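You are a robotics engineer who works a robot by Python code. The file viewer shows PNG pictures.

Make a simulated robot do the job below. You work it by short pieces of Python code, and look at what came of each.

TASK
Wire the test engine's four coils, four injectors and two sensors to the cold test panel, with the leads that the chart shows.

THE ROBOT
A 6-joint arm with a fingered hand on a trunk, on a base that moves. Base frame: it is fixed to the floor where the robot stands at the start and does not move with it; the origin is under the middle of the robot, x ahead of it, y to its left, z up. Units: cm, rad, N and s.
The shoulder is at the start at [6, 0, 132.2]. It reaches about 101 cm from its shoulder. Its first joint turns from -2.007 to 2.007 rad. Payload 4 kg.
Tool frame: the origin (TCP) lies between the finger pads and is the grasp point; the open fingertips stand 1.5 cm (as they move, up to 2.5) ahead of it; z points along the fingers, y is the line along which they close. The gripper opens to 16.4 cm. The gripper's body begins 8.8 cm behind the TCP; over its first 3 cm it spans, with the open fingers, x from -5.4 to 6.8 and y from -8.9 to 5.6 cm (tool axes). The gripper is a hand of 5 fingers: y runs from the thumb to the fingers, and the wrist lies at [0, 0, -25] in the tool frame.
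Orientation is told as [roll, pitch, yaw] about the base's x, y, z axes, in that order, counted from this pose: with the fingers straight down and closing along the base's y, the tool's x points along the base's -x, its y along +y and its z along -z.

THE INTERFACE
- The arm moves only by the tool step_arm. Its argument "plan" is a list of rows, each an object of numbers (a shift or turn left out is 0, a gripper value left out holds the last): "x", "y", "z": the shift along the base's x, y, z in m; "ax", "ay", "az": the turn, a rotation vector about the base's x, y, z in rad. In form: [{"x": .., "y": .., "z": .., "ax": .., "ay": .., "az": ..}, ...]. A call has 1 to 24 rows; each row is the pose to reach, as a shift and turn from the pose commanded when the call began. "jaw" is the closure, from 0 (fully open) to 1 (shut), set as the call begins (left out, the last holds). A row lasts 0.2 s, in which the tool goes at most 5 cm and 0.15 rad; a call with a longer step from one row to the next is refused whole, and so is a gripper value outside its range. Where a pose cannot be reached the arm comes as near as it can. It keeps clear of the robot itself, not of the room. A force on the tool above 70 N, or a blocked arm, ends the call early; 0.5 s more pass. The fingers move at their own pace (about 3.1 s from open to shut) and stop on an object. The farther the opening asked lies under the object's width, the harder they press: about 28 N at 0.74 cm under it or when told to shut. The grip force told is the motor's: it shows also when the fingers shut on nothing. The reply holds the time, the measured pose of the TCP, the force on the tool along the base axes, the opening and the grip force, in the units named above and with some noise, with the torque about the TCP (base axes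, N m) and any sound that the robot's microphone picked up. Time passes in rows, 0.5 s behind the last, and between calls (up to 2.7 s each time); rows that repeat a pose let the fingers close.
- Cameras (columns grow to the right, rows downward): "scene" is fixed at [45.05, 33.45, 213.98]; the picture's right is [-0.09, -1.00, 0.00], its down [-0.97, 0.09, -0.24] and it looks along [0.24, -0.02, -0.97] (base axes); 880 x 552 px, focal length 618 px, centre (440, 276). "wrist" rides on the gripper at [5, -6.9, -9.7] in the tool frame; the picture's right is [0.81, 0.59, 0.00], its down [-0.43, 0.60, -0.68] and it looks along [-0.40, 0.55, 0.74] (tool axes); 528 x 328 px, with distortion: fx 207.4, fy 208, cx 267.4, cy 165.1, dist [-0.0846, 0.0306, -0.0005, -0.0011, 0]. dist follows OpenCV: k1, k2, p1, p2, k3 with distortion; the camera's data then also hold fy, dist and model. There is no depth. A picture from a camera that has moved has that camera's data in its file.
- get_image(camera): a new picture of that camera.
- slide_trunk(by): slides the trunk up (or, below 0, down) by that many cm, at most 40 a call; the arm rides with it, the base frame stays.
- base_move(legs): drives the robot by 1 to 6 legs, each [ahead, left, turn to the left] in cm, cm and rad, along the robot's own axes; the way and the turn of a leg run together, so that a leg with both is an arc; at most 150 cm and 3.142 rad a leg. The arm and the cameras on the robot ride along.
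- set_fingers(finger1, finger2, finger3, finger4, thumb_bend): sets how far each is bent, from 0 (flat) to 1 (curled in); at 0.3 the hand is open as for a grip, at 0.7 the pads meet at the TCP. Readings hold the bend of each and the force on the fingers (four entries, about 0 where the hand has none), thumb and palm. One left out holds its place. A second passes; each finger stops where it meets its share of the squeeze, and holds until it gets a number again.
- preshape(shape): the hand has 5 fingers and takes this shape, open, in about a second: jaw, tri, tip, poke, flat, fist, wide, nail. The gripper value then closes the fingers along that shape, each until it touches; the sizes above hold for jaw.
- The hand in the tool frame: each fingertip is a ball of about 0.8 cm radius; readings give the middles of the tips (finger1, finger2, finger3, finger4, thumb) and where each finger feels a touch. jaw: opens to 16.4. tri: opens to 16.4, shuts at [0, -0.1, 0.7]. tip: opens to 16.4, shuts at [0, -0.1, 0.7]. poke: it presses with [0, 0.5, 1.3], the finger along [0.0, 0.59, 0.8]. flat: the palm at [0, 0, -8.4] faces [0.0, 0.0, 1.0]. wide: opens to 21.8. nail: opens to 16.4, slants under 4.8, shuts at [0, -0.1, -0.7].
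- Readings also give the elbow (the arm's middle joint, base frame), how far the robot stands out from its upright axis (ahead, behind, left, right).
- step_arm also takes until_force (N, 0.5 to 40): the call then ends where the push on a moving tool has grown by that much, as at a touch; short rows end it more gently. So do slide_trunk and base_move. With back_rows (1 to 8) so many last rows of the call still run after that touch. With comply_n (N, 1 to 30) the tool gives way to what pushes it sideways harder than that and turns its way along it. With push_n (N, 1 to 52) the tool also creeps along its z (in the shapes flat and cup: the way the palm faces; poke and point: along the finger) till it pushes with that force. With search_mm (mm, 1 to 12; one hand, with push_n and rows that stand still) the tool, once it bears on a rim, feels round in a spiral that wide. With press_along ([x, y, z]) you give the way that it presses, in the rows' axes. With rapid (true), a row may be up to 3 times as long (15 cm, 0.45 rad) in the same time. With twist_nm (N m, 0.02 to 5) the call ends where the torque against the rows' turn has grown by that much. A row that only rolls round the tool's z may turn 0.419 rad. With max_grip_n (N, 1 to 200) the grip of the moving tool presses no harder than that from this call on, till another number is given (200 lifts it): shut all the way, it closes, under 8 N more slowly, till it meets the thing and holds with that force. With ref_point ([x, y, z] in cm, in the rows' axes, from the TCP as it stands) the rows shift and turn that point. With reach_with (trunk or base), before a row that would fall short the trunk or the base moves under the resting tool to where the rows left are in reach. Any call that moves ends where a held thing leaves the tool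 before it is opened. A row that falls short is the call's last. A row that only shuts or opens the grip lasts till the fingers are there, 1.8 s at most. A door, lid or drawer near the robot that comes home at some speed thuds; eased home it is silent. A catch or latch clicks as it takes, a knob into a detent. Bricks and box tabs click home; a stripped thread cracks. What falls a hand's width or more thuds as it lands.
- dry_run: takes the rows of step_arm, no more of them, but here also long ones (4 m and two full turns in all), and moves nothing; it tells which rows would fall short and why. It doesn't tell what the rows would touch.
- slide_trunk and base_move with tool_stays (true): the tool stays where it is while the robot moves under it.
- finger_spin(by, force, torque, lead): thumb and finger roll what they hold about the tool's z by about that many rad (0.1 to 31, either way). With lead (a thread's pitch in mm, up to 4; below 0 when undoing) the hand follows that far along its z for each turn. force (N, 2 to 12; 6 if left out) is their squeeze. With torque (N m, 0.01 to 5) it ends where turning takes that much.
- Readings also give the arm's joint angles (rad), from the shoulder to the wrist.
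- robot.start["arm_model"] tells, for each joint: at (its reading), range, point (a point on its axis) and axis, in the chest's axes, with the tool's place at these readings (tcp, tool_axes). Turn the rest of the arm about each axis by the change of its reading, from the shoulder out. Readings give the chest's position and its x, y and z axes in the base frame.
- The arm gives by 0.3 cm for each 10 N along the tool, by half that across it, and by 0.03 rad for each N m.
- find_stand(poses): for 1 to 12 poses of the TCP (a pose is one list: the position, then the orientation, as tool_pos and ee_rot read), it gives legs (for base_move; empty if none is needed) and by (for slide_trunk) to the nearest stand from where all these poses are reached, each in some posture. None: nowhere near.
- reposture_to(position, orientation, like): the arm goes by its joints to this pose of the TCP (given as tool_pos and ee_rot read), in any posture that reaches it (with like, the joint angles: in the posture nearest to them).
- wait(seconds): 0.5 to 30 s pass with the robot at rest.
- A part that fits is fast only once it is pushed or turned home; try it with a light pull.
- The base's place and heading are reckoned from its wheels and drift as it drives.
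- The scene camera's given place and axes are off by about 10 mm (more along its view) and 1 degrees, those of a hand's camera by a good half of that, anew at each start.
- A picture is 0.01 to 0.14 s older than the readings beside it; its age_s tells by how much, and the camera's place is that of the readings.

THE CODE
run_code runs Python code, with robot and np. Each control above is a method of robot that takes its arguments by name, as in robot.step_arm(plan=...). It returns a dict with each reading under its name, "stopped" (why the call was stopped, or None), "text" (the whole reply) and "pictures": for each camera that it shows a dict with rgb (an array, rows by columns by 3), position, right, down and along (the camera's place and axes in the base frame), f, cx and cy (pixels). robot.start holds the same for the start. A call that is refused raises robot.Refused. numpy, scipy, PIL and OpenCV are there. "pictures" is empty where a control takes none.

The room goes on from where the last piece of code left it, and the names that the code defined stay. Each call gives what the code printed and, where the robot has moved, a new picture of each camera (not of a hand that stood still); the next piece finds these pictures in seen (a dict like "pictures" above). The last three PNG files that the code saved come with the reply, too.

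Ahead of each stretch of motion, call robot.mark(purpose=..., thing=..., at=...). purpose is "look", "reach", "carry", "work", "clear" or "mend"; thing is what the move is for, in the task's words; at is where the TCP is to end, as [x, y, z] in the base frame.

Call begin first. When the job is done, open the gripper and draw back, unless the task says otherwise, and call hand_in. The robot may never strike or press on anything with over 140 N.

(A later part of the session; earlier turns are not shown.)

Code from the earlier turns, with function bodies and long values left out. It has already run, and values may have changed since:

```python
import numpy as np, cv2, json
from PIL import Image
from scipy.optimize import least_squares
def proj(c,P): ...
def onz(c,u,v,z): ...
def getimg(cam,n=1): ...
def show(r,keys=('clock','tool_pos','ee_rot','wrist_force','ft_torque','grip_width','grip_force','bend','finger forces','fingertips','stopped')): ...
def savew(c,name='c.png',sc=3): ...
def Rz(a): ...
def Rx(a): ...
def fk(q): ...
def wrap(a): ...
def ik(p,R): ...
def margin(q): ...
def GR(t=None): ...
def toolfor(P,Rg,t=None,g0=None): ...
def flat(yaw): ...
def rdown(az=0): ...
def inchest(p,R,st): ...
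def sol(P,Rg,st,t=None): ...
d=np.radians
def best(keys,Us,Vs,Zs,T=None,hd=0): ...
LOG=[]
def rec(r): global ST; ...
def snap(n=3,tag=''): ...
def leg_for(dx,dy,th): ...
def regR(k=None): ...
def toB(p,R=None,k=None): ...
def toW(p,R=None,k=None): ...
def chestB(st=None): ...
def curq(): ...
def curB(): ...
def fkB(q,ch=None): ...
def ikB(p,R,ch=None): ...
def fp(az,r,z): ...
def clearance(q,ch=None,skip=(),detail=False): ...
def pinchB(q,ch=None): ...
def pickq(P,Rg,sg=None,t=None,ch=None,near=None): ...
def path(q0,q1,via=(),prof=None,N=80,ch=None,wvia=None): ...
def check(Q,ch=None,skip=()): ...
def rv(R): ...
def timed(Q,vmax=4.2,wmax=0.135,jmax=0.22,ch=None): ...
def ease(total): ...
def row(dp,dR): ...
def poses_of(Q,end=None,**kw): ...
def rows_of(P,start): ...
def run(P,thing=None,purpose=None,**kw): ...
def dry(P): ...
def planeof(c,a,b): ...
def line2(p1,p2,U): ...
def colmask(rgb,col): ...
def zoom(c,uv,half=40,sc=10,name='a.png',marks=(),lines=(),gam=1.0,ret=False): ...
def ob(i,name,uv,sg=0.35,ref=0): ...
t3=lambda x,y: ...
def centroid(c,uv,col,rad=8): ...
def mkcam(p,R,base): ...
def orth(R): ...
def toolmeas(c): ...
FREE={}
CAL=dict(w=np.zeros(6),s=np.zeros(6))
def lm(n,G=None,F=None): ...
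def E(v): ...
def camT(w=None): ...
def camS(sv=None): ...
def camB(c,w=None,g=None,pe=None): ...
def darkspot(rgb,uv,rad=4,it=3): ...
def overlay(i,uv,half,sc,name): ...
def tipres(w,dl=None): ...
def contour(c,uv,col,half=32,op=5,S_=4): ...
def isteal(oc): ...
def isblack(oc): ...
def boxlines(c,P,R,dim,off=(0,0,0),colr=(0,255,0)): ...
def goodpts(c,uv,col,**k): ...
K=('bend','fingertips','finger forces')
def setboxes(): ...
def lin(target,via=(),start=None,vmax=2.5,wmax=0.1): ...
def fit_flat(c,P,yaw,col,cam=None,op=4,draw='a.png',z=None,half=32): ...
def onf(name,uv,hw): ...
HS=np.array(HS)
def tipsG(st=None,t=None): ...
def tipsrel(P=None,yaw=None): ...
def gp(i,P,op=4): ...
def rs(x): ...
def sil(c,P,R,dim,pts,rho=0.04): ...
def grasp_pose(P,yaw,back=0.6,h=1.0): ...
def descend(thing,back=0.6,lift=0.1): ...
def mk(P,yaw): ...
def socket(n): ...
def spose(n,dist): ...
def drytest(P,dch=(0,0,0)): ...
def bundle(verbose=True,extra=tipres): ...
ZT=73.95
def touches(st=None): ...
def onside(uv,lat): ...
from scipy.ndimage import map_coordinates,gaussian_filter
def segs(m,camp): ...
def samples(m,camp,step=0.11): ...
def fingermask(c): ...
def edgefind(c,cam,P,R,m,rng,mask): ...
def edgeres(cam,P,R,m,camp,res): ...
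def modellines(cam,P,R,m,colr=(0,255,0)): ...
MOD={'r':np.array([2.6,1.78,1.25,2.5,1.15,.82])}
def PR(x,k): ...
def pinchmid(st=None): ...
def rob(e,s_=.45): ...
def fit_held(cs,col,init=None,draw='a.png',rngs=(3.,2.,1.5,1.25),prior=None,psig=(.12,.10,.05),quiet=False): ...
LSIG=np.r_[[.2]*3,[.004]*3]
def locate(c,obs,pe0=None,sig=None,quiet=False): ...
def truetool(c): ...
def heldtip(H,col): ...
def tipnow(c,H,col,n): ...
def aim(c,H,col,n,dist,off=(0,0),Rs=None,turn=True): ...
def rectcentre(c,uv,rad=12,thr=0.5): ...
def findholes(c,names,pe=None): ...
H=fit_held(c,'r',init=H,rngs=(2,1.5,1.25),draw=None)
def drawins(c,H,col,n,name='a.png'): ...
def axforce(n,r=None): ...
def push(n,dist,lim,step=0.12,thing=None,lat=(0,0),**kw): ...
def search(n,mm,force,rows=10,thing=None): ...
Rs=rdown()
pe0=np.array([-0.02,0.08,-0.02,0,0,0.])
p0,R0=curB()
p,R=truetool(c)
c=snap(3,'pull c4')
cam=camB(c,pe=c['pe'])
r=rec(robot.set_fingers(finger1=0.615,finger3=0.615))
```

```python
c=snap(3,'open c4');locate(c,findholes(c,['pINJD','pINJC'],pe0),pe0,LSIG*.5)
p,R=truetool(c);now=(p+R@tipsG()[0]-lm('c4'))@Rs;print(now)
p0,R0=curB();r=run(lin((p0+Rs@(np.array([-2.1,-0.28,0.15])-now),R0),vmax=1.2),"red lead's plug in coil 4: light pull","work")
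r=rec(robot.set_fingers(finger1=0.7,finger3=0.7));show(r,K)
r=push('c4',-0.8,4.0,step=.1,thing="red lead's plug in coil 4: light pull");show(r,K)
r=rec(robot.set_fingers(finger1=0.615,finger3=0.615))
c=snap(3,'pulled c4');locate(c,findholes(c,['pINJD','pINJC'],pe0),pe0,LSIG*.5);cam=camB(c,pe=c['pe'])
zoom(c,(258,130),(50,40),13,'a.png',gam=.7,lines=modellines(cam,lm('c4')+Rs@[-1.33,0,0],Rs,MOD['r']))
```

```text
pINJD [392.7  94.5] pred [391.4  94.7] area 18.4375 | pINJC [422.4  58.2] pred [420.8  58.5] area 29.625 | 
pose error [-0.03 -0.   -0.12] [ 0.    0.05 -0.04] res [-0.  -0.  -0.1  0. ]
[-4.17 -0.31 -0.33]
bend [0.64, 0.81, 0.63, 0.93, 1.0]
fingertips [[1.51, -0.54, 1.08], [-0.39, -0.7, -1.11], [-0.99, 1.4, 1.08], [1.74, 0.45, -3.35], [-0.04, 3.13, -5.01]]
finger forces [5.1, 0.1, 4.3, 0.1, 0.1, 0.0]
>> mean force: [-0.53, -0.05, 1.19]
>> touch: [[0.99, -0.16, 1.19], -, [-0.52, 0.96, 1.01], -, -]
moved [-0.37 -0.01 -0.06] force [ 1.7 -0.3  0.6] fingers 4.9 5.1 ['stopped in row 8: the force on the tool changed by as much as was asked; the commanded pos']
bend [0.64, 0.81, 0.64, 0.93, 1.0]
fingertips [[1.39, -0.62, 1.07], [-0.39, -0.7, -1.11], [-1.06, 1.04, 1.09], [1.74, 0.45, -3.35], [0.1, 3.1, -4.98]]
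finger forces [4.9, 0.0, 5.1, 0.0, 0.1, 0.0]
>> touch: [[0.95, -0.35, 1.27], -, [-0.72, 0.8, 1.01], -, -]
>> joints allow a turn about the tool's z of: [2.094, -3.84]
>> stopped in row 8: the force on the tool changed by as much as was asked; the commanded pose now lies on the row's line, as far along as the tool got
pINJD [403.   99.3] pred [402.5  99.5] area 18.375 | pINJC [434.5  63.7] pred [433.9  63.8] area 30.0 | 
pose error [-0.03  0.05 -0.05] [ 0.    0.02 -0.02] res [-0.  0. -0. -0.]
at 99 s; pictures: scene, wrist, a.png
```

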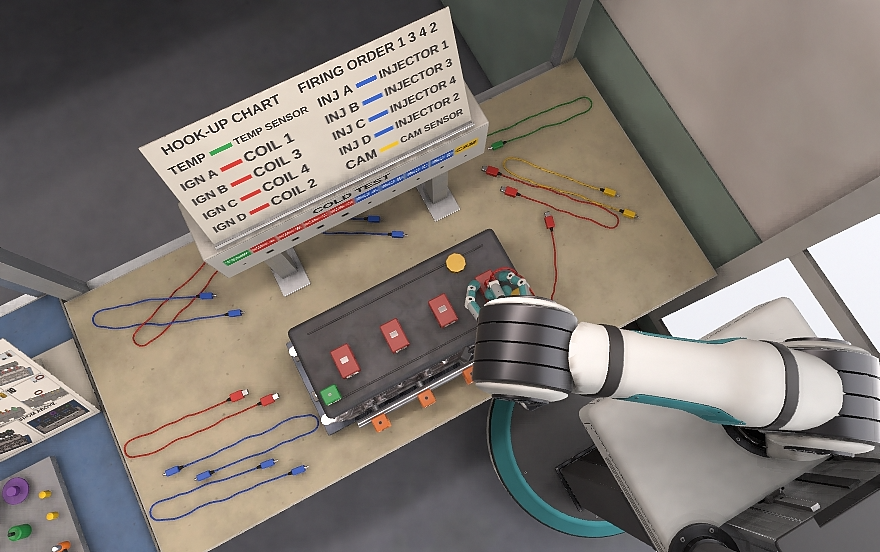

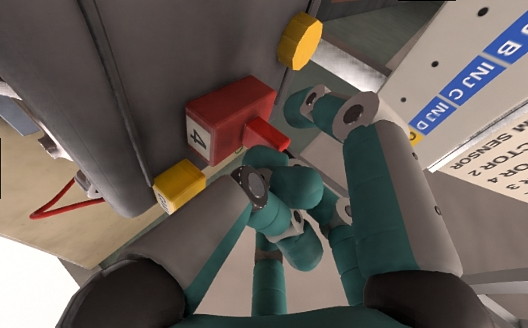

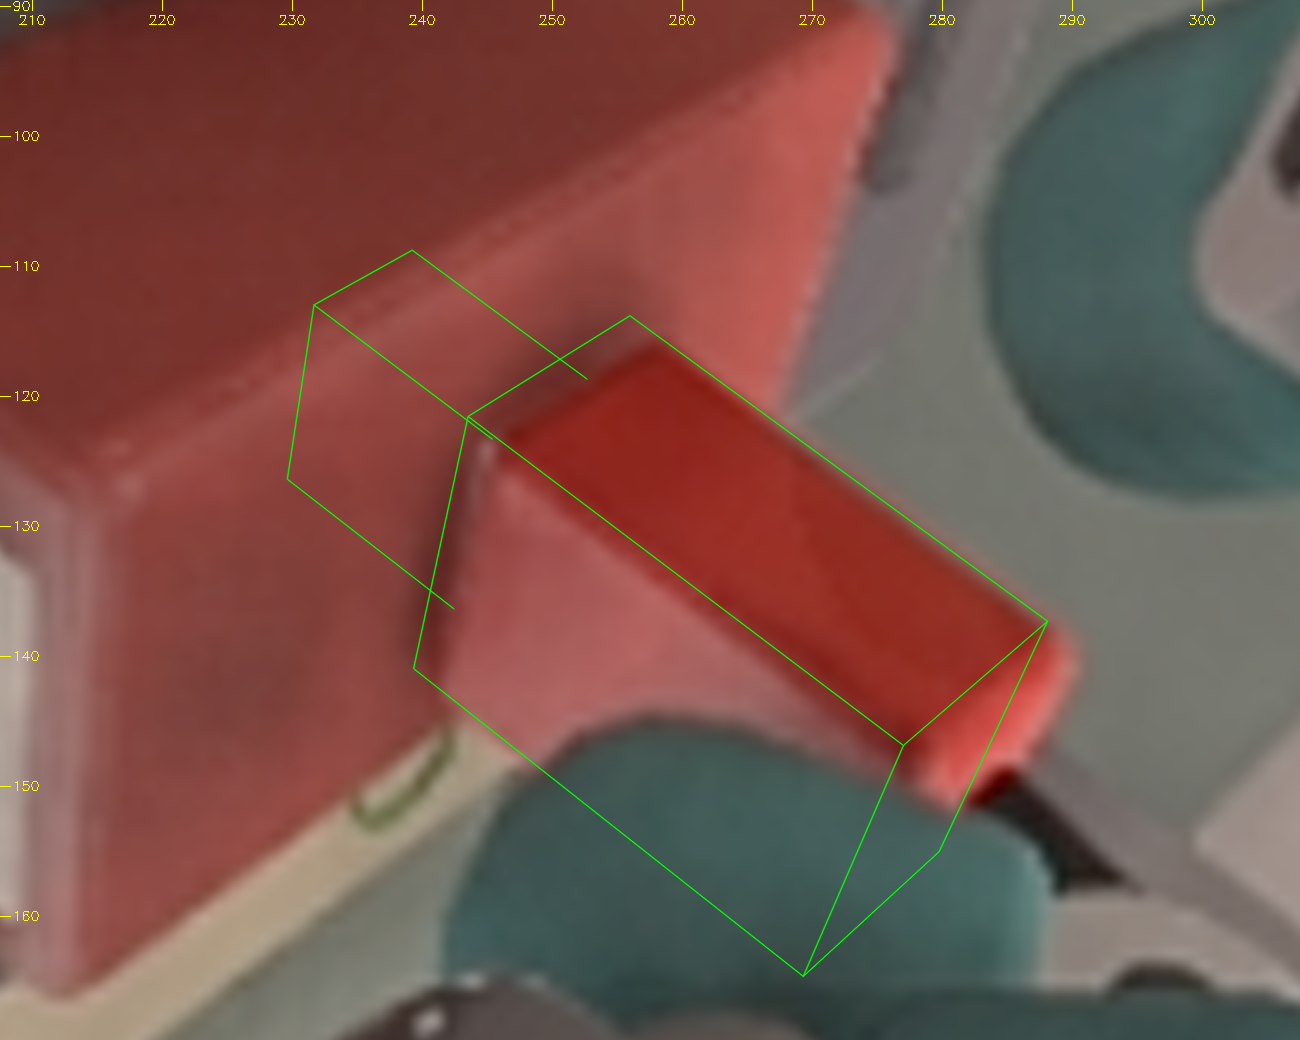

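```python
ix={c_['tag']:i for i,c_ in enumerate(LOG)}
def faceview(c,n,half=(3.5,3.5),sc=70,dep=0.):
    cam=camB(c,pe=c.get('pe'));S_,Rs=socket(n)
    a=np.arange(half[0],-half[0],-1/sc);b=np.arange(half[1],-half[1],-1/sc);A,B=np.meshgrid(a,b)
    uv=proj(cam,S_+np.stack([0*A-dep,A,B],-1)@Rs.T).astype(np.float32)
    im=cv2.remap((255*(c['rgb']/255.)**.7).astype(np.uint8),uv[...,0],uv[...,1],cv2.INTER_CUBIC)
    for k in range(-3,4):
        for j in range(-3,4): cv2.circle(im,(int((half[0]-k)*sc),int((half[1]-j)*sc)),1,(0,255,255),-1)
    return im
ims=[faceview(LOG[ix[t]],'c4') for t in('hover c4','relief c4','press c4','open c4','pulled c4','behind c4')]
Image.fromarray(np.vstack([np.hstack(ims[:3]),np.hstack(ims[3:])])).save('a.png')
```

```text
at 99 s; pictures: a.png
```

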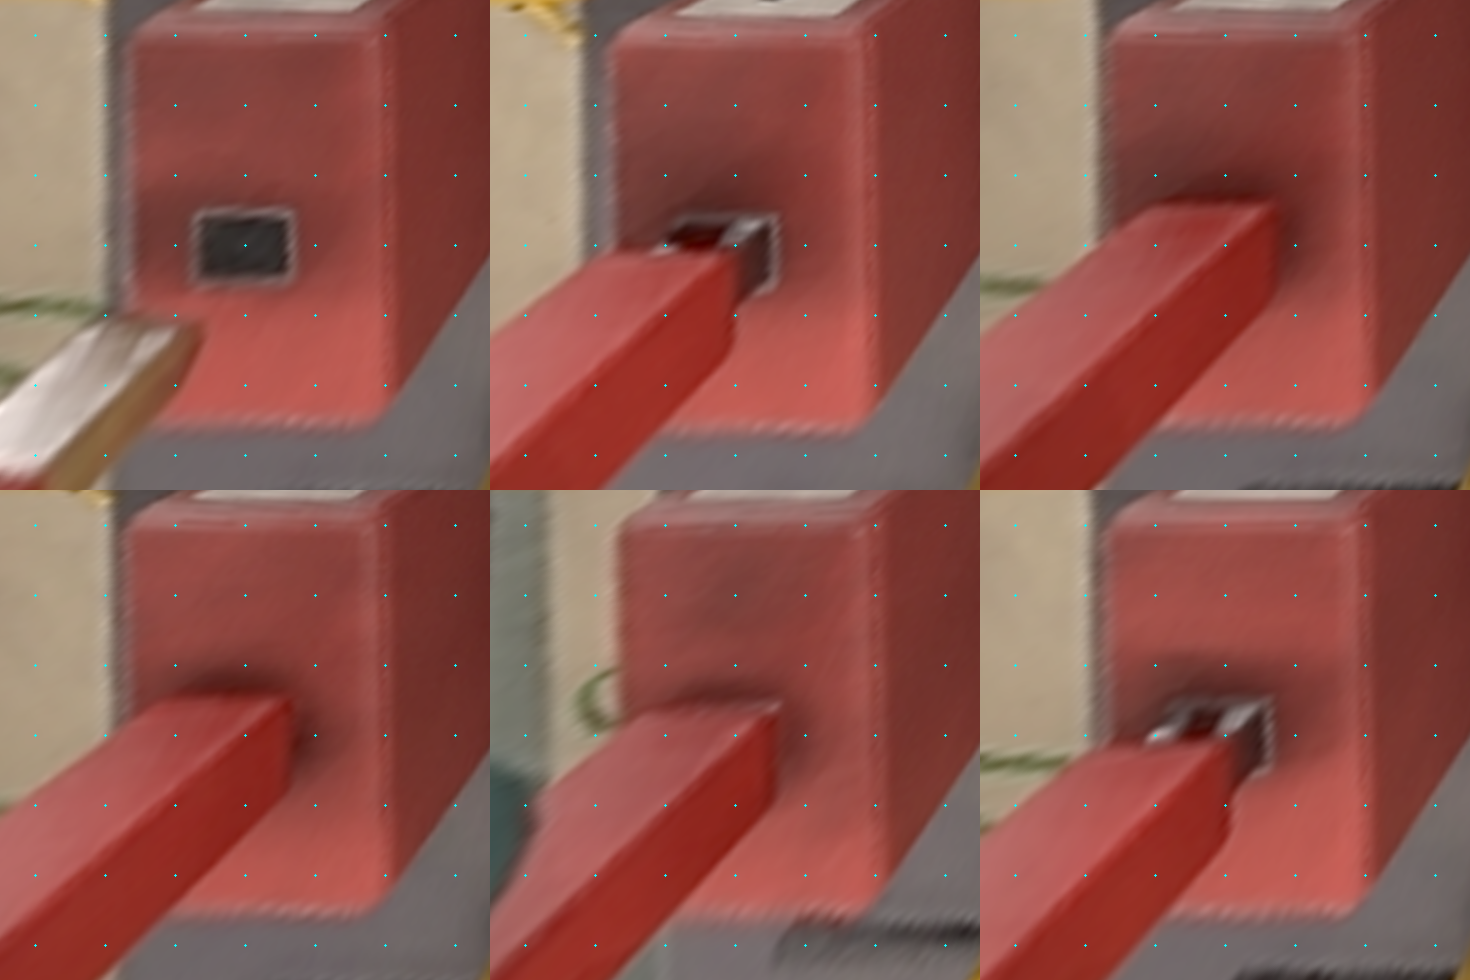

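```python
p,R=truetool(c);now=(p+R@tipsG()[0]-lm('c4'))@Rs;print(now)
p0,R0=curB();r=run(lin((p0+Rs@(np.array([-4.2,-0.28,-0.2])-now),R0),vmax=1.5),"red lead's plug into coil 4","work")
r=rec(robot.set_fingers(finger1=0.69,finger3=0.69));show(r,K)
r=push('c4',1.2,12,step=.12,thing="red lead's plug into coil 4")
r=rec(robot.set_fingers(finger1=0.615,finger3=0.615))
c=snap(4,'repressed c4');locate(c,findholes(c,['pINJD','pINJC'],pe0),pe0,LSIG*.5)
ix={c_['tag']:i for i,c_ in enumerate(LOG)}
Image.fromarray(np.hstack([faceview(LOG[ix[t]],'c4') for t in('press c4','pulled c4','repressed c4')])).save('a.png')
```

```text
[-2.73 -0.36 -0.08]
bend [0.68, 0.81, 0.68, 0.93, 1.0]
fingertips [[1.11, -0.3, 0.64], [-0.39, -0.7, -1.11], [-0.68, 1.0, 0.66], [1.74, 0.45, -3.35], [-0.02, 3.02, -4.96]]
finger forces [0.1, 0.0, 0.1, 0.0, 0.0, 0.0]
>> mean force: [-0.09, -0.29, 0.04]
moved [0.31 0.04 0.11] force [-7.6  1.  -1.6] fingers 5.3 5.6 ['stopped in row 9: the force on the tool changed by as much as was asked; the commanded pos']
pINJD [397.8  95.8] pred [396.9  96.5] area 18.1875 | pINJC [428.1  59.6] pred [427.   60.4] area 31.0625 | 
pose error [-0.05 -0.01 -0.05] [ 0.01  0.01 -0.05] res [-0.1  0.1 -0.  -0. ]
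at 105 s; pictures: scene, wrist, a.png
```

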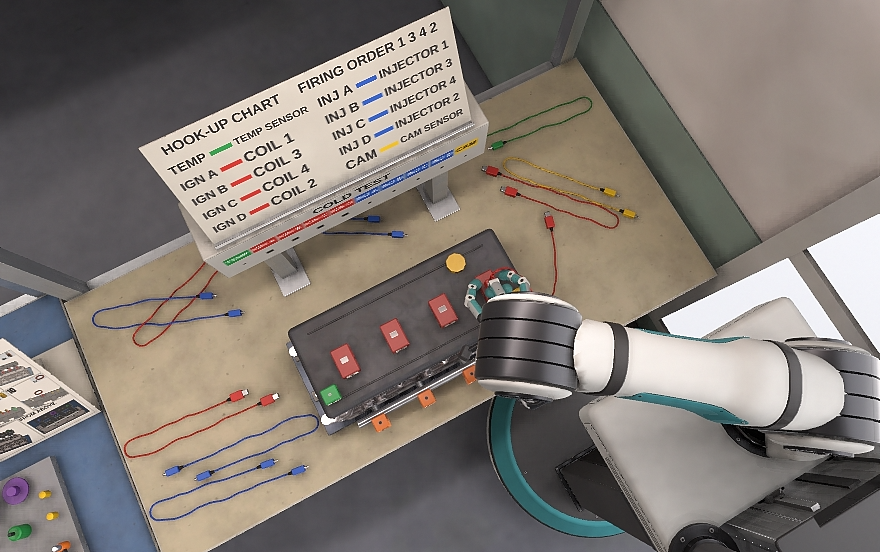

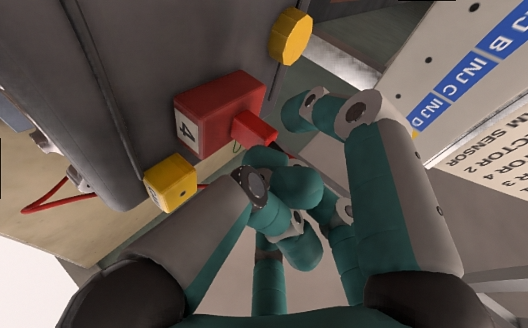

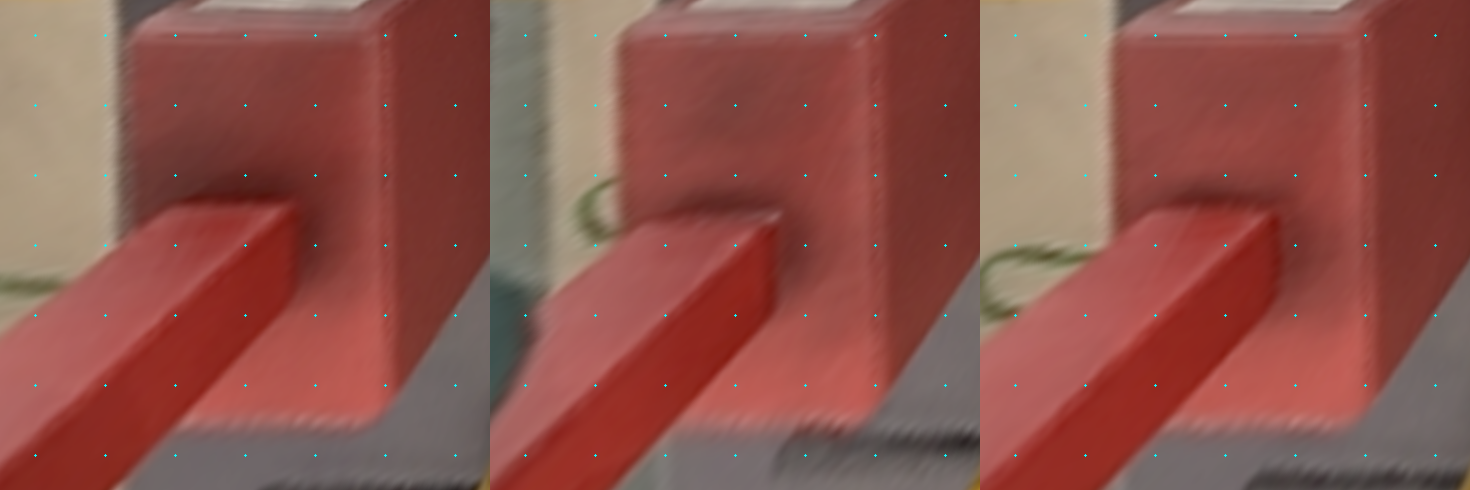

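```python
def scene(n=3):
    global SN
    p=getimg('scene',n);SN=camS();SN['rgb']=p['rgb'];return SN
def sceneplug(uv,col,z=None,S_=None,draw=None):
    S_=SN if S_ is None else S_;z=ZT+.8 if z is None else z
    cc=centroid(S_,uv,col);P=onz(S_,*cc,z);best=None
    g=np.arange(-3.2,3.21,.1);A,B=np.meshgrid(g,g,indexing='ij');cm=colmask(S_['rgb'],col);dk=S_['rgb'].astype(float).max(2)
    for yw in np.radians(np.arange(0,360,2)):
        Rg=Rz(yw)
        def samp(img,xs,ys):
            X,Y=np.meshgrid(xs,ys);uv_=proj(S_,P+np.stack([X,Y,0*X],-1)@Rg.T);return map_coordinates(img,[uv_[...,1],uv_[...,0]],order=1).mean()
        sc=samp(cm,np.linspace(-1.3,1.3,9),np.linspace(-.6,.6,5))-samp(dk,[-1.6,-1.8,-2.0],[0.])/150+0.4*samp(cm,np.linspace(-3.6,-2.5,5),[0.])
        if best is None or sc>best[0]: best=(sc,yw)
    yw=wrap(best[1]);print('scene plug',P.round(2),'yaw',round(float(np.degrees(yw))))
    if draw: zoom(S_,cc,(40,30),14,draw,lines=[(proj(S_,P),proj(S_,P+Rz(yw)@[4,0,0]))])
    return P,yw
scene();PLUG,PYAW=sceneplug((548,221),'r',draw='a.png')
G0=np.array(tipsG()[0])
LOOK=np.array([-4.2,0,4.6])
def lookpose(P,yaw,off=None): return np.array([P[0],P[1],ZT+1.0])+Rz(yaw)@(LOOK if off is None else np.array(off,float)),Rz(yaw)
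Pl,Rl=lookpose(PLUG,PYAW)
print([(q.round(2),round(margin(q),2)) for q in ikB(*toolfor(Pl,Rl))],curq())
p0=pinchB(curq());q1=pickq(Pl,Rl,sg=1)
Q=path(curq(),q1,via=[p0+[-3.5,0,2.5],[72,-19,107],[77,-31,97]],prof=[(0.2,0.03),(0.85,0.93)]);check(Q)
P=poses_of(Q,end=toolfor(Pl,Rl));print(len(P));dry(P)
```

```text
scene plug [ 84.43 -31.93  74.75] yaw -20
[(array([ 0.01,  1.59,  1.8 , -2.87,  0.88,  0.74]), -0.01), (array([ 0.01,  1.59,  1.8 ,  0.27, -0.88, -2.4 ]), 0.54)] [-0.94  1.2   2.21  1.   -1.09  0.86]
Traceback (most recent call last):
  File "code17", line 59, in path
    pts=np.array([pinchB(q0,ch)]+[np.array(v,float) for v in via]+[pinchB(q1,ch)])
                                                                   ~~~~~~^^^^^^^
  File "code17", line 48, in pinchB
    p,R,_,_=fkB(q,ch);return p+R@G0
            ~~~^^^^^^
  File "code17", line 19, in fkB
    c,C=chestB() if ch is None else ch;p,R,e,w=fk(q);return c+C@p,C@R,c+C@e,c+C@w
                                               ~~^^^
  File "code13", line 16, in fk
    R1=Rz(-q[0]);e=SH+R1@Ry(q[1]+A1)@[0,0,L1];w=e+R1@Ry(q[1]+q[2]+A2)@[0,0,L2]
           ~^^^
TypeError: 'NoneType' object is not subscriptable
at 105 s; pictures: a.png
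```

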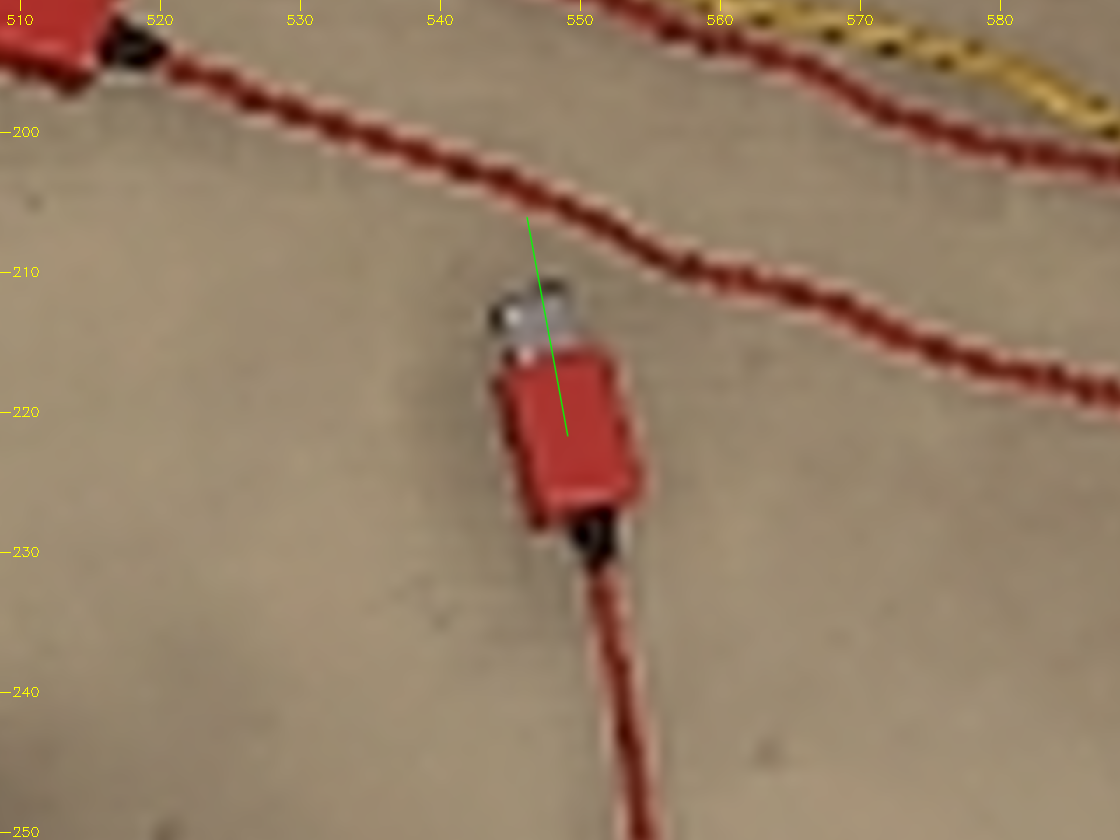

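```python
PYAW=d(-17);Pl,Rl=lookpose(PLUG,PYAW)
q1=pickq(Pl,Rl,sg=-1)
Q=path(curq(),q1,via=[p0+[-3.5,0,2.5],[72,-19,107],[76,-30,99]],prof=[(0.2,0.02),(0.85,0.93)]);check(Q)
P=poses_of(Q,end=toolfor(Pl,Rl));print(len(P));dry(P)
```

```text
clear (2.64, 'coil4', 10) at 0 | mid (3.75, 'coil4', 0) at 4 | margin 0.02 at 32 | min|j6| 0.89 maxdq 0.08
26
would fall short: row 2 (row 2: the arm would meet the robot's body; short by 0.6 cm and 0.017 rad; another posture of the arm reaches the last pose; with reach_with the robot looks for a place from which the rows are in reach)
fingertips at the last pose, as now bent (base frame): [[85.9, -0.5, 79.5], [85.8, 1.9, 82.0], [85.4, 4.4, 79.5], [82.7, 0.6, 82.4], [80.7, 3.4, 83.0]]
at 105 s; pictures: scene, wrist
```

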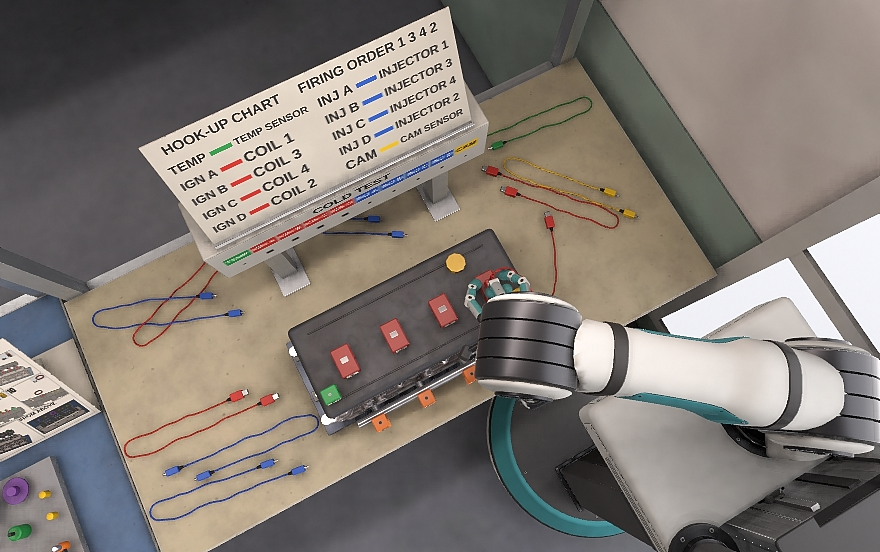

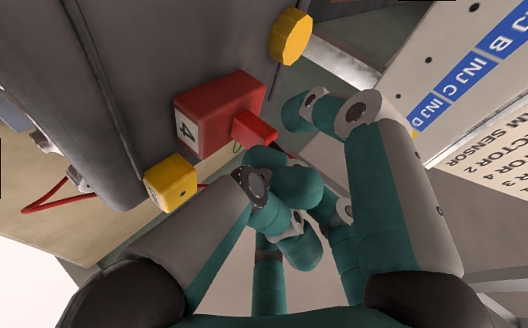

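```python
_clear0=clearance
def clearance(q,ch=None,skip=(),detail=False):
    b=_clear0(q,ch,skip)
    p,R,e,w=fk(q);C=np.vstack([p+HS[:,:3]@R.T]+[w+(e-w)*a for a in(.15,.3,.5)]);rad=np.r_[HS[:,3],5.5,5.5,6]
    dd=np.maximum(np.array([-10,-19,-42])-C,C-np.array([15.7,19,-28]));ds=np.linalg.norm(np.maximum(dd,0),axis=1)+np.minimum(dd.max(1),0)-rad
    i=int(np.argmin(ds));return min(b,(round(float(ds[i]),2),'chest',i))
Q=path(curq(),q1,via=[p0+[-1.8,0,3.5],[75,-19,108],[78,-30,99]],prof=[(0.2,0.03),(0.85,0.93)],wvia=[0,0.25,0]);check(Q)
P=poses_of(Q,end=toolfor(Pl,Rl));print(len(P));dry(P)
```

```text
clear (-0.26, 'chest', 26) at 8 | mid (-0.26, 'chest', 26) at 8 | margin 0.05 at 31 | min|j6| 0.73 maxdq 0.08
27
every row is in reach
fingertips at the last pose, as now bent (base frame): [[85.9, -0.5, 79.5], [85.8, 1.9, 82.0], [85.4, 4.4, 79.5], [82.7, 0.6, 82.4], [80.7, 3.4, 83.0]]
at 105 s; pictures: scene, wrist
```

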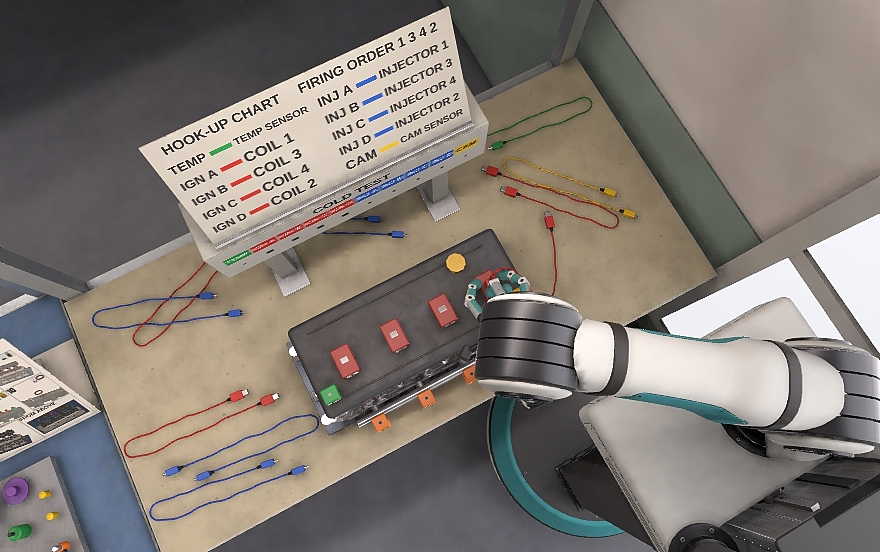

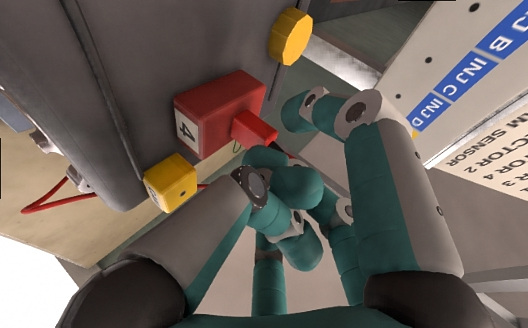

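```python
Q=path(curq(),q1,via=[p0+[-1.8,0,3.5],[76,-17,110],[79,-31,101]],prof=[(0.2,0.04),(0.85,0.93)],wvia=[0,0.35,0]);check(Q)
P=poses_of(Q,end=toolfor(Pl,Rl));print(len(P));dry(P)
if min(margin(q) for q in Q)>0.03:
    r=run(P[:8],"coil 4","clear")
    r=run(P[8:],"free plug of coil 4's red lead","reach");show(r,K+('joint angles',))
    c=snap(5,'look R1b')
    def fit_table(c,P,yaw,col,draw='a.png',blob=True):
        cam=camB(c);m=MOD[col];mk_=fingermask(c)
        if blob: P,yaw=fit_flat(c,P,yaw,col,draw=None)
        x=np.array([P[0],P[1],yaw]);PRx=lambda x:(np.array([x[0],x[1],ZT+m[2]/2]),Rz(x[2]))
        for rng in(2.,1.5,1.25):
            F=edgefind(c,cam,*PRx(x),m,rng,mk_);o=least_squares(lambda x:rob(edgeres(cam,*PRx(x),m,*F)),x);x=o.x
        print('table fit',x[:2].round(2),'yaw',np.degrees(x[2]).round(1),'n',len(F[1]),'med',np.median(np.abs(o.fun)).round(2))
        if draw: zoom(c,proj(cam,PRx(x)[0]),(42,32),12,draw,gam=.8,lines=modellines(cam,*PRx(x),m))
        return PRx(x)[0],x[2]
    PLUG,PYAW=fit_table(c,PLUG,PYAW,'r')
```

```text
clear (-0.19, 'chest', 26) at 7 | mid (-0.19, 'chest', 26) at 7 | margin 0.05 at 30 | min|j6| 0.64 maxdq 0.07
27
every row is in reach
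fingertips at the last pose, as now bent (base frame): [[85.9, -0.5, 79.5], [85.8, 1.9, 82.0], [85.4, 4.4, 79.5], [82.7, 0.6, 82.4], [80.7, 3.4, 83.0]]
bend [0.61, 0.82, 0.61, 0.93, 1.0]
fingertips [[2.55, -0.87, 0.66], [-0.38, -0.75, -1.28], [-1.5, 2.08, 0.71], [1.84, 0.43, -3.43], [-0.02, 3.02, -4.96]]
finger forces [0.1, 0.0, 0.0, 0.0, 0.0, 0.0]
joint angles [0.035, 1.583, 0.0, 1.815, 0.213, -0.902, -2.423]
>> joints allow a turn about the tool's z of: [5.411, -0.524]
flat fit [ 84.48 -31.73  74.53] yaw -16.1 n 69 med 0.2
table fit [ 84.44 -31.72] yaw -15.2 n 117 med 0.12
at 111 s; pictures: scene, wrist, a.png
```

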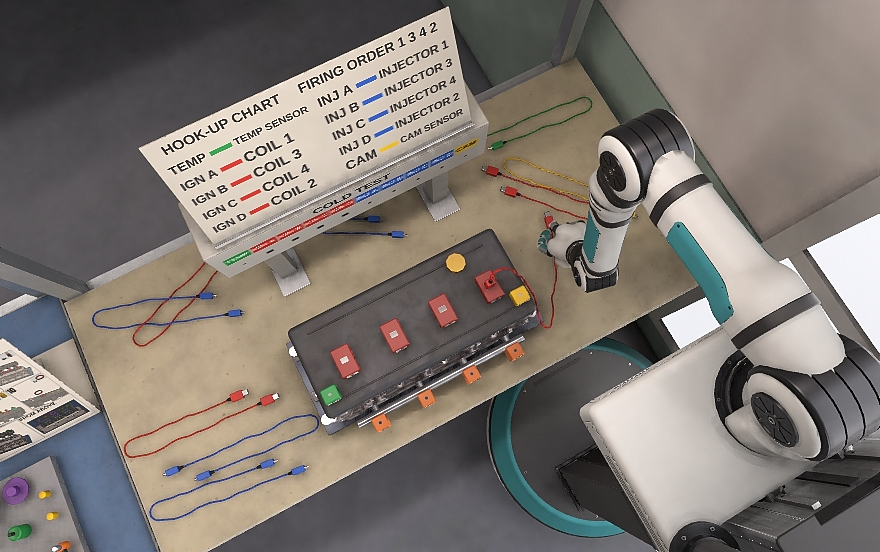

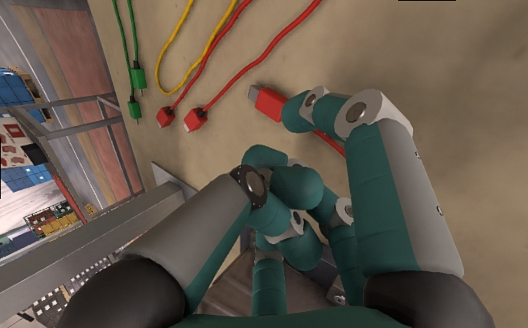

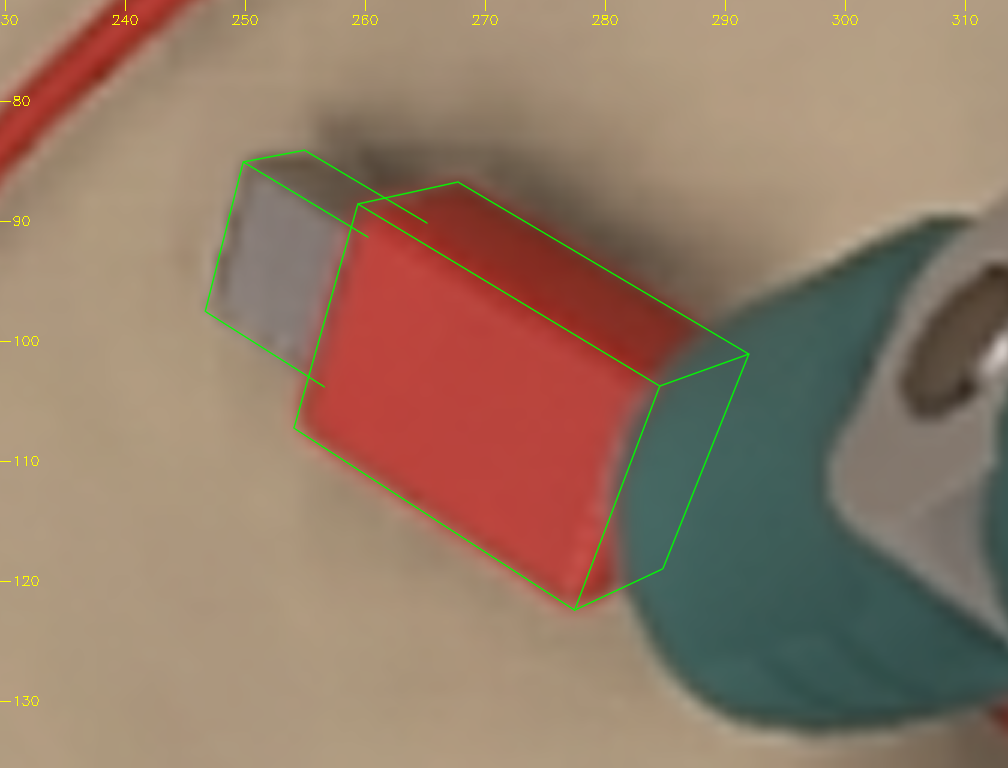

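```python
LW=GR()[:,1]@CAL['w'][:3]-0.28
def extra2(w): return np.r_[tipres(w)/3.,(GR()[:,1]@w[:3]-LW)/.04]
ix={c_['tag']:i for i,c_ in enumerate(LOG)}
for n,uv in LOG[ix['hover c4']]['obs'].items(): ob(ix['hover c4'],n,uv,.3)
i=len(LOG)-1
for n,uv in {'r3':(195,119),'r4':(164,117)}.items(): ob(i,n,centroid(LOG[i],uv,'r'),.8)
bundle(extra=extra2);setboxes();ZT=73.95;print(FREE)
BIAS=0.
ch_=LOG[ix['hover c4']];ct_=LOG[ix['touch c4']]
Hh=fit_held(ch_,'r',init=H,draw=None);locate(ch_,ch_['obs']);tipnow(ch_,Hh,'r','c4')
Ht=fit_held(ct_,'r',init=Hh,draw=None);locate(ct_,{k:v for k,v in ct_['obs'].items() if k!='cam'},ch_['pe'],LSIG*.4);tipnow(ct_,Ht,'r','c4')
Image.fromarray(np.hstack([faceview(LOG[ix[t]],'c4',(1.6,1.6),150) for t in('hover c4','touch c4')]+[faceview(LOG[ix['search c4']],'c4',(1.6,1.6),150)])).save('a.png')
PLUG,PYAW=fit_table(c,PLUG,PYAW,'r',draw=None)
```

```text
1 rms 0.24 [ 0.06 -0.05 -0.07] []
2 rms 0.15 [0.04 0.02 0.06] []
3 rms 0.17 [-0.    0.01  0.02] []
4 rms 0.16 [ 0.   -0.   -0.03] []
14 rms 0.18 [-0.08  0.01 -0.01] []
18 rms 0.06 [-0.07 -0.03 -0.02] []
20 rms 0.04 [0.03 0.04 0.04] []
32 rms 0.07 [ 0.01 -0.02 -0.  ] []
S rms 0.14  []
wrist [-0.343, 0.229, 0.025, -0.011, 0.0, -0.004] scene [0.144, 0.013, 2.633, 0.002, 0.004, 0.003]
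{'Up': 97.525, 'Vp': -14.672, 'dVp': 5.197, 'Zp': 105.018, 'yawp': 0.0, 'Uc': 74.2, 'Vc': -7.9, 'dVc': 10.673, 'Zc': 96.436, 'Ui': 60.887, 'Vi': -7.907, 'Zi': 85.218, 'Us': 69.55, 'Vcam': -12.47, 'Vtemp': 29.44, 'Zs': 96.074, 'Ut': 69.54}
{0: [0.494, -0.832, 0.0143], 1: [0.341, -0.779, 0.0138]}
{'foot': array([ 97.48, -14.7 ,  74.32]), 'footL': array([97.47, -8.  , 74.43]), 'tipL': array([ 78.04, -32.51,  75.07]), 'tipR': array([ 78.91, -33.2 ,  75.13]), 'r1': array([ 76.86, -34.79,  74.83]), 'r2': array([ 83.44, -32.22,  74.76]), 'r3': array([ 95.54, -27.62,  74.78]), 'r4': array([102.4 , -26.17,  74.76])}
held: centre [ 0.12 -0.04 -0.23] roll,pitch,yaw [-8.7  0.2 -1.4] sd [1.3 1.1 0.8] tip [ 2.67 -0.1  -0.24] score 46
pose error [0.03 0.04 0.04] [-0.04  0.    0.01] res [-0.  -0.1  0.1  0.   0.   0.  -0.  -0. ]
tip in socket frame (along,left,up) [-1.   -0.01 -0.1 ] roll,pitch,yaw [1.  1.2 0.8]
held: centre [ 0.13 -0.03 -0.17] roll,pitch,yaw [-9.1 -3.1 -3.4] sd [1.3 1.1 0.8] tip [ 2.67 -0.17 -0.02] score 52
pose error [0.04 0.05 0.01] [-0.04  0.02  0.02] res [-0. -0. -0. -0.]
tip in socket frame (along,left,up) [-0.03 -0.13  0.08] roll,pitch,yaw [ 0.6 -2.  -1.5]
flat fit [ 84.58 -31.95  74.53] yaw -16.5 n 69 med 0.24
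table fit [ 84.54 -31.95] yaw -15.3 n 118 med 0.12
at 111 s; pictures: a.png
```

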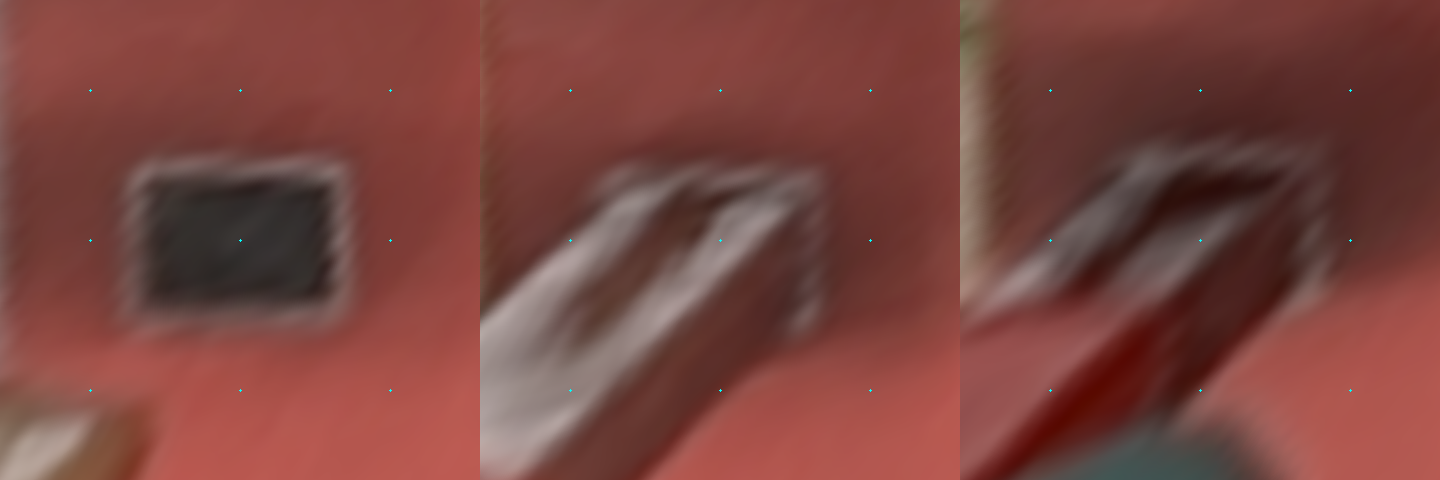

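```python
import inspect
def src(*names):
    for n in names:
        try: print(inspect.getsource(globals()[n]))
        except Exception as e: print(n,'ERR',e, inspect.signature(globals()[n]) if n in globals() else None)
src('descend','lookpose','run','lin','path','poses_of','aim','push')
```

```text
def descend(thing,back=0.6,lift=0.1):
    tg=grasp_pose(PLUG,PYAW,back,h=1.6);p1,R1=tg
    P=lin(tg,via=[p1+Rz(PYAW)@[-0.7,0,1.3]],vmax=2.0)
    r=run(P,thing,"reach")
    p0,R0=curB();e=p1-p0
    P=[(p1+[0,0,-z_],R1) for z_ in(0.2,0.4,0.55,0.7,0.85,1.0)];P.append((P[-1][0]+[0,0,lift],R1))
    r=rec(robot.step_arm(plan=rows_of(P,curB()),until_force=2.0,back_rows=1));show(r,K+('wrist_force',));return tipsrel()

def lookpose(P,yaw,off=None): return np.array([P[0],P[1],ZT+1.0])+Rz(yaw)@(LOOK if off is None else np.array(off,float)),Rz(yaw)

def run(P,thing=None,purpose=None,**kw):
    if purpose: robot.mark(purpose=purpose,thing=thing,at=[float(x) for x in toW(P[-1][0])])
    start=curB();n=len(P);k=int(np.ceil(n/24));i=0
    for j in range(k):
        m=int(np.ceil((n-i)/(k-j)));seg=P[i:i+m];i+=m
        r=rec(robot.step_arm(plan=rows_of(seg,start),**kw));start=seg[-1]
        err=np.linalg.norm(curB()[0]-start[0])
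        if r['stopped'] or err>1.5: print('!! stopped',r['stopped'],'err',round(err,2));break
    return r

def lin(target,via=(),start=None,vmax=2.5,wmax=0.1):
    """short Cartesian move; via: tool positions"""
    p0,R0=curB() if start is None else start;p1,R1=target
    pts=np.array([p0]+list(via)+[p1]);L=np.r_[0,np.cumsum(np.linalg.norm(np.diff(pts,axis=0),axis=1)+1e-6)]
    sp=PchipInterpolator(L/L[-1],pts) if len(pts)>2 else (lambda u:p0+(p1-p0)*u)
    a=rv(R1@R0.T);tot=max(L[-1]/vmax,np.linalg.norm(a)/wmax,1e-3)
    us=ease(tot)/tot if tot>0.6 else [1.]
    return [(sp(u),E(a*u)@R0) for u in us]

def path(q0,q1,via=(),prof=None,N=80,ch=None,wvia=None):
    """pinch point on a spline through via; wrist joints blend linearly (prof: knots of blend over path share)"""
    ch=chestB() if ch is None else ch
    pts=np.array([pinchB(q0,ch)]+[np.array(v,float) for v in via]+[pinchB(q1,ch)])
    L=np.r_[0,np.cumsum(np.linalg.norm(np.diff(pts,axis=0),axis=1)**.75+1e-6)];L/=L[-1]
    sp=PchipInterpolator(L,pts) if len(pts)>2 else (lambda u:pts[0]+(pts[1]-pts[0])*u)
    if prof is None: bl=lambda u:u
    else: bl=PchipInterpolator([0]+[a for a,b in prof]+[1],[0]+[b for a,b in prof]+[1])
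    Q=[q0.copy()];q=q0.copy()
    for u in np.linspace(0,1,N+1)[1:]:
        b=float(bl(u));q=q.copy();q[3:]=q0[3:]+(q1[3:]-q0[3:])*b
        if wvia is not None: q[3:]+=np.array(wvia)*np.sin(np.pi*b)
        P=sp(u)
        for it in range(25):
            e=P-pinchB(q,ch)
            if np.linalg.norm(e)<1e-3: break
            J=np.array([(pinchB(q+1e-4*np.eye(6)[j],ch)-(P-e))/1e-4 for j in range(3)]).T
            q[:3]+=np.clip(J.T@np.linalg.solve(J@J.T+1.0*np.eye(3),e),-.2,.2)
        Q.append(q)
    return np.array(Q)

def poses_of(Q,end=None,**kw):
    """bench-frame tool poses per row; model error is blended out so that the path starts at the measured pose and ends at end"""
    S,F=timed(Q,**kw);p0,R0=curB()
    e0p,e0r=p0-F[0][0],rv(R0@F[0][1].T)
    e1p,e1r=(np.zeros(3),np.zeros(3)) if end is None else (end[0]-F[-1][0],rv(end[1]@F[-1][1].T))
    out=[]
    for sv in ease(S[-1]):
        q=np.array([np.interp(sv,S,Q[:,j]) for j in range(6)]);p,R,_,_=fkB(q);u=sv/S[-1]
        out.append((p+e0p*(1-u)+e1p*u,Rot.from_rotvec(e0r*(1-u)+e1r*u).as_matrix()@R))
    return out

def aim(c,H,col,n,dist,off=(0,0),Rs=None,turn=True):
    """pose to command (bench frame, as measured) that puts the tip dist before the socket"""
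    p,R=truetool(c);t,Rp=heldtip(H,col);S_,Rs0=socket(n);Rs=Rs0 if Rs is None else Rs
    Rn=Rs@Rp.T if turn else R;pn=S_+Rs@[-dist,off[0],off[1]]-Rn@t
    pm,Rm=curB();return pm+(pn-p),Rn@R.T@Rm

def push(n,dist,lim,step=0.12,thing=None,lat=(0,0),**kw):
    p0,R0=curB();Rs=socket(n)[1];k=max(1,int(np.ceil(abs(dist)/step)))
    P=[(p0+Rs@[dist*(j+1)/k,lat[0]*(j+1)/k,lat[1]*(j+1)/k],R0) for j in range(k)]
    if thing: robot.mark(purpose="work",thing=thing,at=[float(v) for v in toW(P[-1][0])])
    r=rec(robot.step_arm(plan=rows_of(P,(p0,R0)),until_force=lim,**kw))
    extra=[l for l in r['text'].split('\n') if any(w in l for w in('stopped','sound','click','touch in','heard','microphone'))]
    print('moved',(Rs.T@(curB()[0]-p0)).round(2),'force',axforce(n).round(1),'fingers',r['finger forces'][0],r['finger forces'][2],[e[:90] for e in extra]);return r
at 111 s; pictures: none, as the robot has not moved
```

```python
c=snap(3,'look R1b');savew(c,'c.png',2)
scene();Image.fromarray(cv2.resize(SN['rgb'],None,fx=2,fy=2,interpolation=cv2.INTER_CUBIC)).save('s.png')
print(PLUG,np.degrees(PYAW),curq().round(3),chestB()[0])
fit_table(c,PLUG,PYAW,'r')
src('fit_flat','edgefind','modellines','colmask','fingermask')
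```

```text
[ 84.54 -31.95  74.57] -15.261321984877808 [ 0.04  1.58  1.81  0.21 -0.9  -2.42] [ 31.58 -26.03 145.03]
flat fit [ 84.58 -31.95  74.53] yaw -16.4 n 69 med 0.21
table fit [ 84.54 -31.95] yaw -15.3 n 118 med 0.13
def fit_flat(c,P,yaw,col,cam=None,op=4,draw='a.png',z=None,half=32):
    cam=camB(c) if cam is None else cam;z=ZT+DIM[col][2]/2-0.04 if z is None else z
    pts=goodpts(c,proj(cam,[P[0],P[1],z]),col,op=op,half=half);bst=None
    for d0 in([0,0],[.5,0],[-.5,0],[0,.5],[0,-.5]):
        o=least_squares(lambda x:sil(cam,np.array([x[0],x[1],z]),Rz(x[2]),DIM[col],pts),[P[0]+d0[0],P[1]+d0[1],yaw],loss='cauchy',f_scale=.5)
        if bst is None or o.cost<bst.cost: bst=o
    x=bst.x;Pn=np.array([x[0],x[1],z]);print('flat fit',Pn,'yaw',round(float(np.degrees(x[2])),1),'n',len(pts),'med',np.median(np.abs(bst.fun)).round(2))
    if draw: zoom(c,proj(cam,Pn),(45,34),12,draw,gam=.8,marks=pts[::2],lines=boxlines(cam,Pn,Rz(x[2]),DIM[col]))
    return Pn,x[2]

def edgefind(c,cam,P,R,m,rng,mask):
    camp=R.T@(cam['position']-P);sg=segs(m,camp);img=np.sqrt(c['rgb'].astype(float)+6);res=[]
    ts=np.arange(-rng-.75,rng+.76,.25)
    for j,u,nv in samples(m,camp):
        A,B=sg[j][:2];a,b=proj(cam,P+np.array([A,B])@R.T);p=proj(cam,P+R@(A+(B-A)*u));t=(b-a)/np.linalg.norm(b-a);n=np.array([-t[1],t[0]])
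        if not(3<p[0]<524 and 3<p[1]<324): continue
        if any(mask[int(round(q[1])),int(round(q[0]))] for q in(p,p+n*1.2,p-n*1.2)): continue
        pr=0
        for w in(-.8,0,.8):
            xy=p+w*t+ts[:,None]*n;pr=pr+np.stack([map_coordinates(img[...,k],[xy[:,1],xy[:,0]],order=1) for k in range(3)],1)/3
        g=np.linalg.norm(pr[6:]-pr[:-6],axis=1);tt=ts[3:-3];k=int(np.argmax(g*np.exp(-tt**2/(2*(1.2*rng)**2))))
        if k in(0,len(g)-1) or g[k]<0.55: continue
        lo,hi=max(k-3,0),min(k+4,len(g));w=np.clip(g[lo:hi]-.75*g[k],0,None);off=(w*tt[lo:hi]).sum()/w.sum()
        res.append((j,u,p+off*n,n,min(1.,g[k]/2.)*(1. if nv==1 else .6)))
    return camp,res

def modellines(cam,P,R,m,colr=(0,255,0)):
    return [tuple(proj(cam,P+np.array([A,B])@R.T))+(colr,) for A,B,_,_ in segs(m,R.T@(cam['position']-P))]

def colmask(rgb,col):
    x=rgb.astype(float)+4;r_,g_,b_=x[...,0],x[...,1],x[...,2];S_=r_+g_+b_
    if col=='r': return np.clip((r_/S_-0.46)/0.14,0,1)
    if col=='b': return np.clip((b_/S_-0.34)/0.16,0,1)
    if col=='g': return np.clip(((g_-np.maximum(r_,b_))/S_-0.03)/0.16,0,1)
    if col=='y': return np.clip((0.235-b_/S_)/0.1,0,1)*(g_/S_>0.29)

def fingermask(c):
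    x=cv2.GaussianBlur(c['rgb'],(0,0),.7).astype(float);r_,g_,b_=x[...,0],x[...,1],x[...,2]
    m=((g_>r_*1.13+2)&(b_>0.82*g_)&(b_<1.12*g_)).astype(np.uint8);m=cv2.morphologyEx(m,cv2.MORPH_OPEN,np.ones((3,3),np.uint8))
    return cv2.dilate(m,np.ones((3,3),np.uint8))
at 111 s; pictures: c.png, s.png, a.png
```

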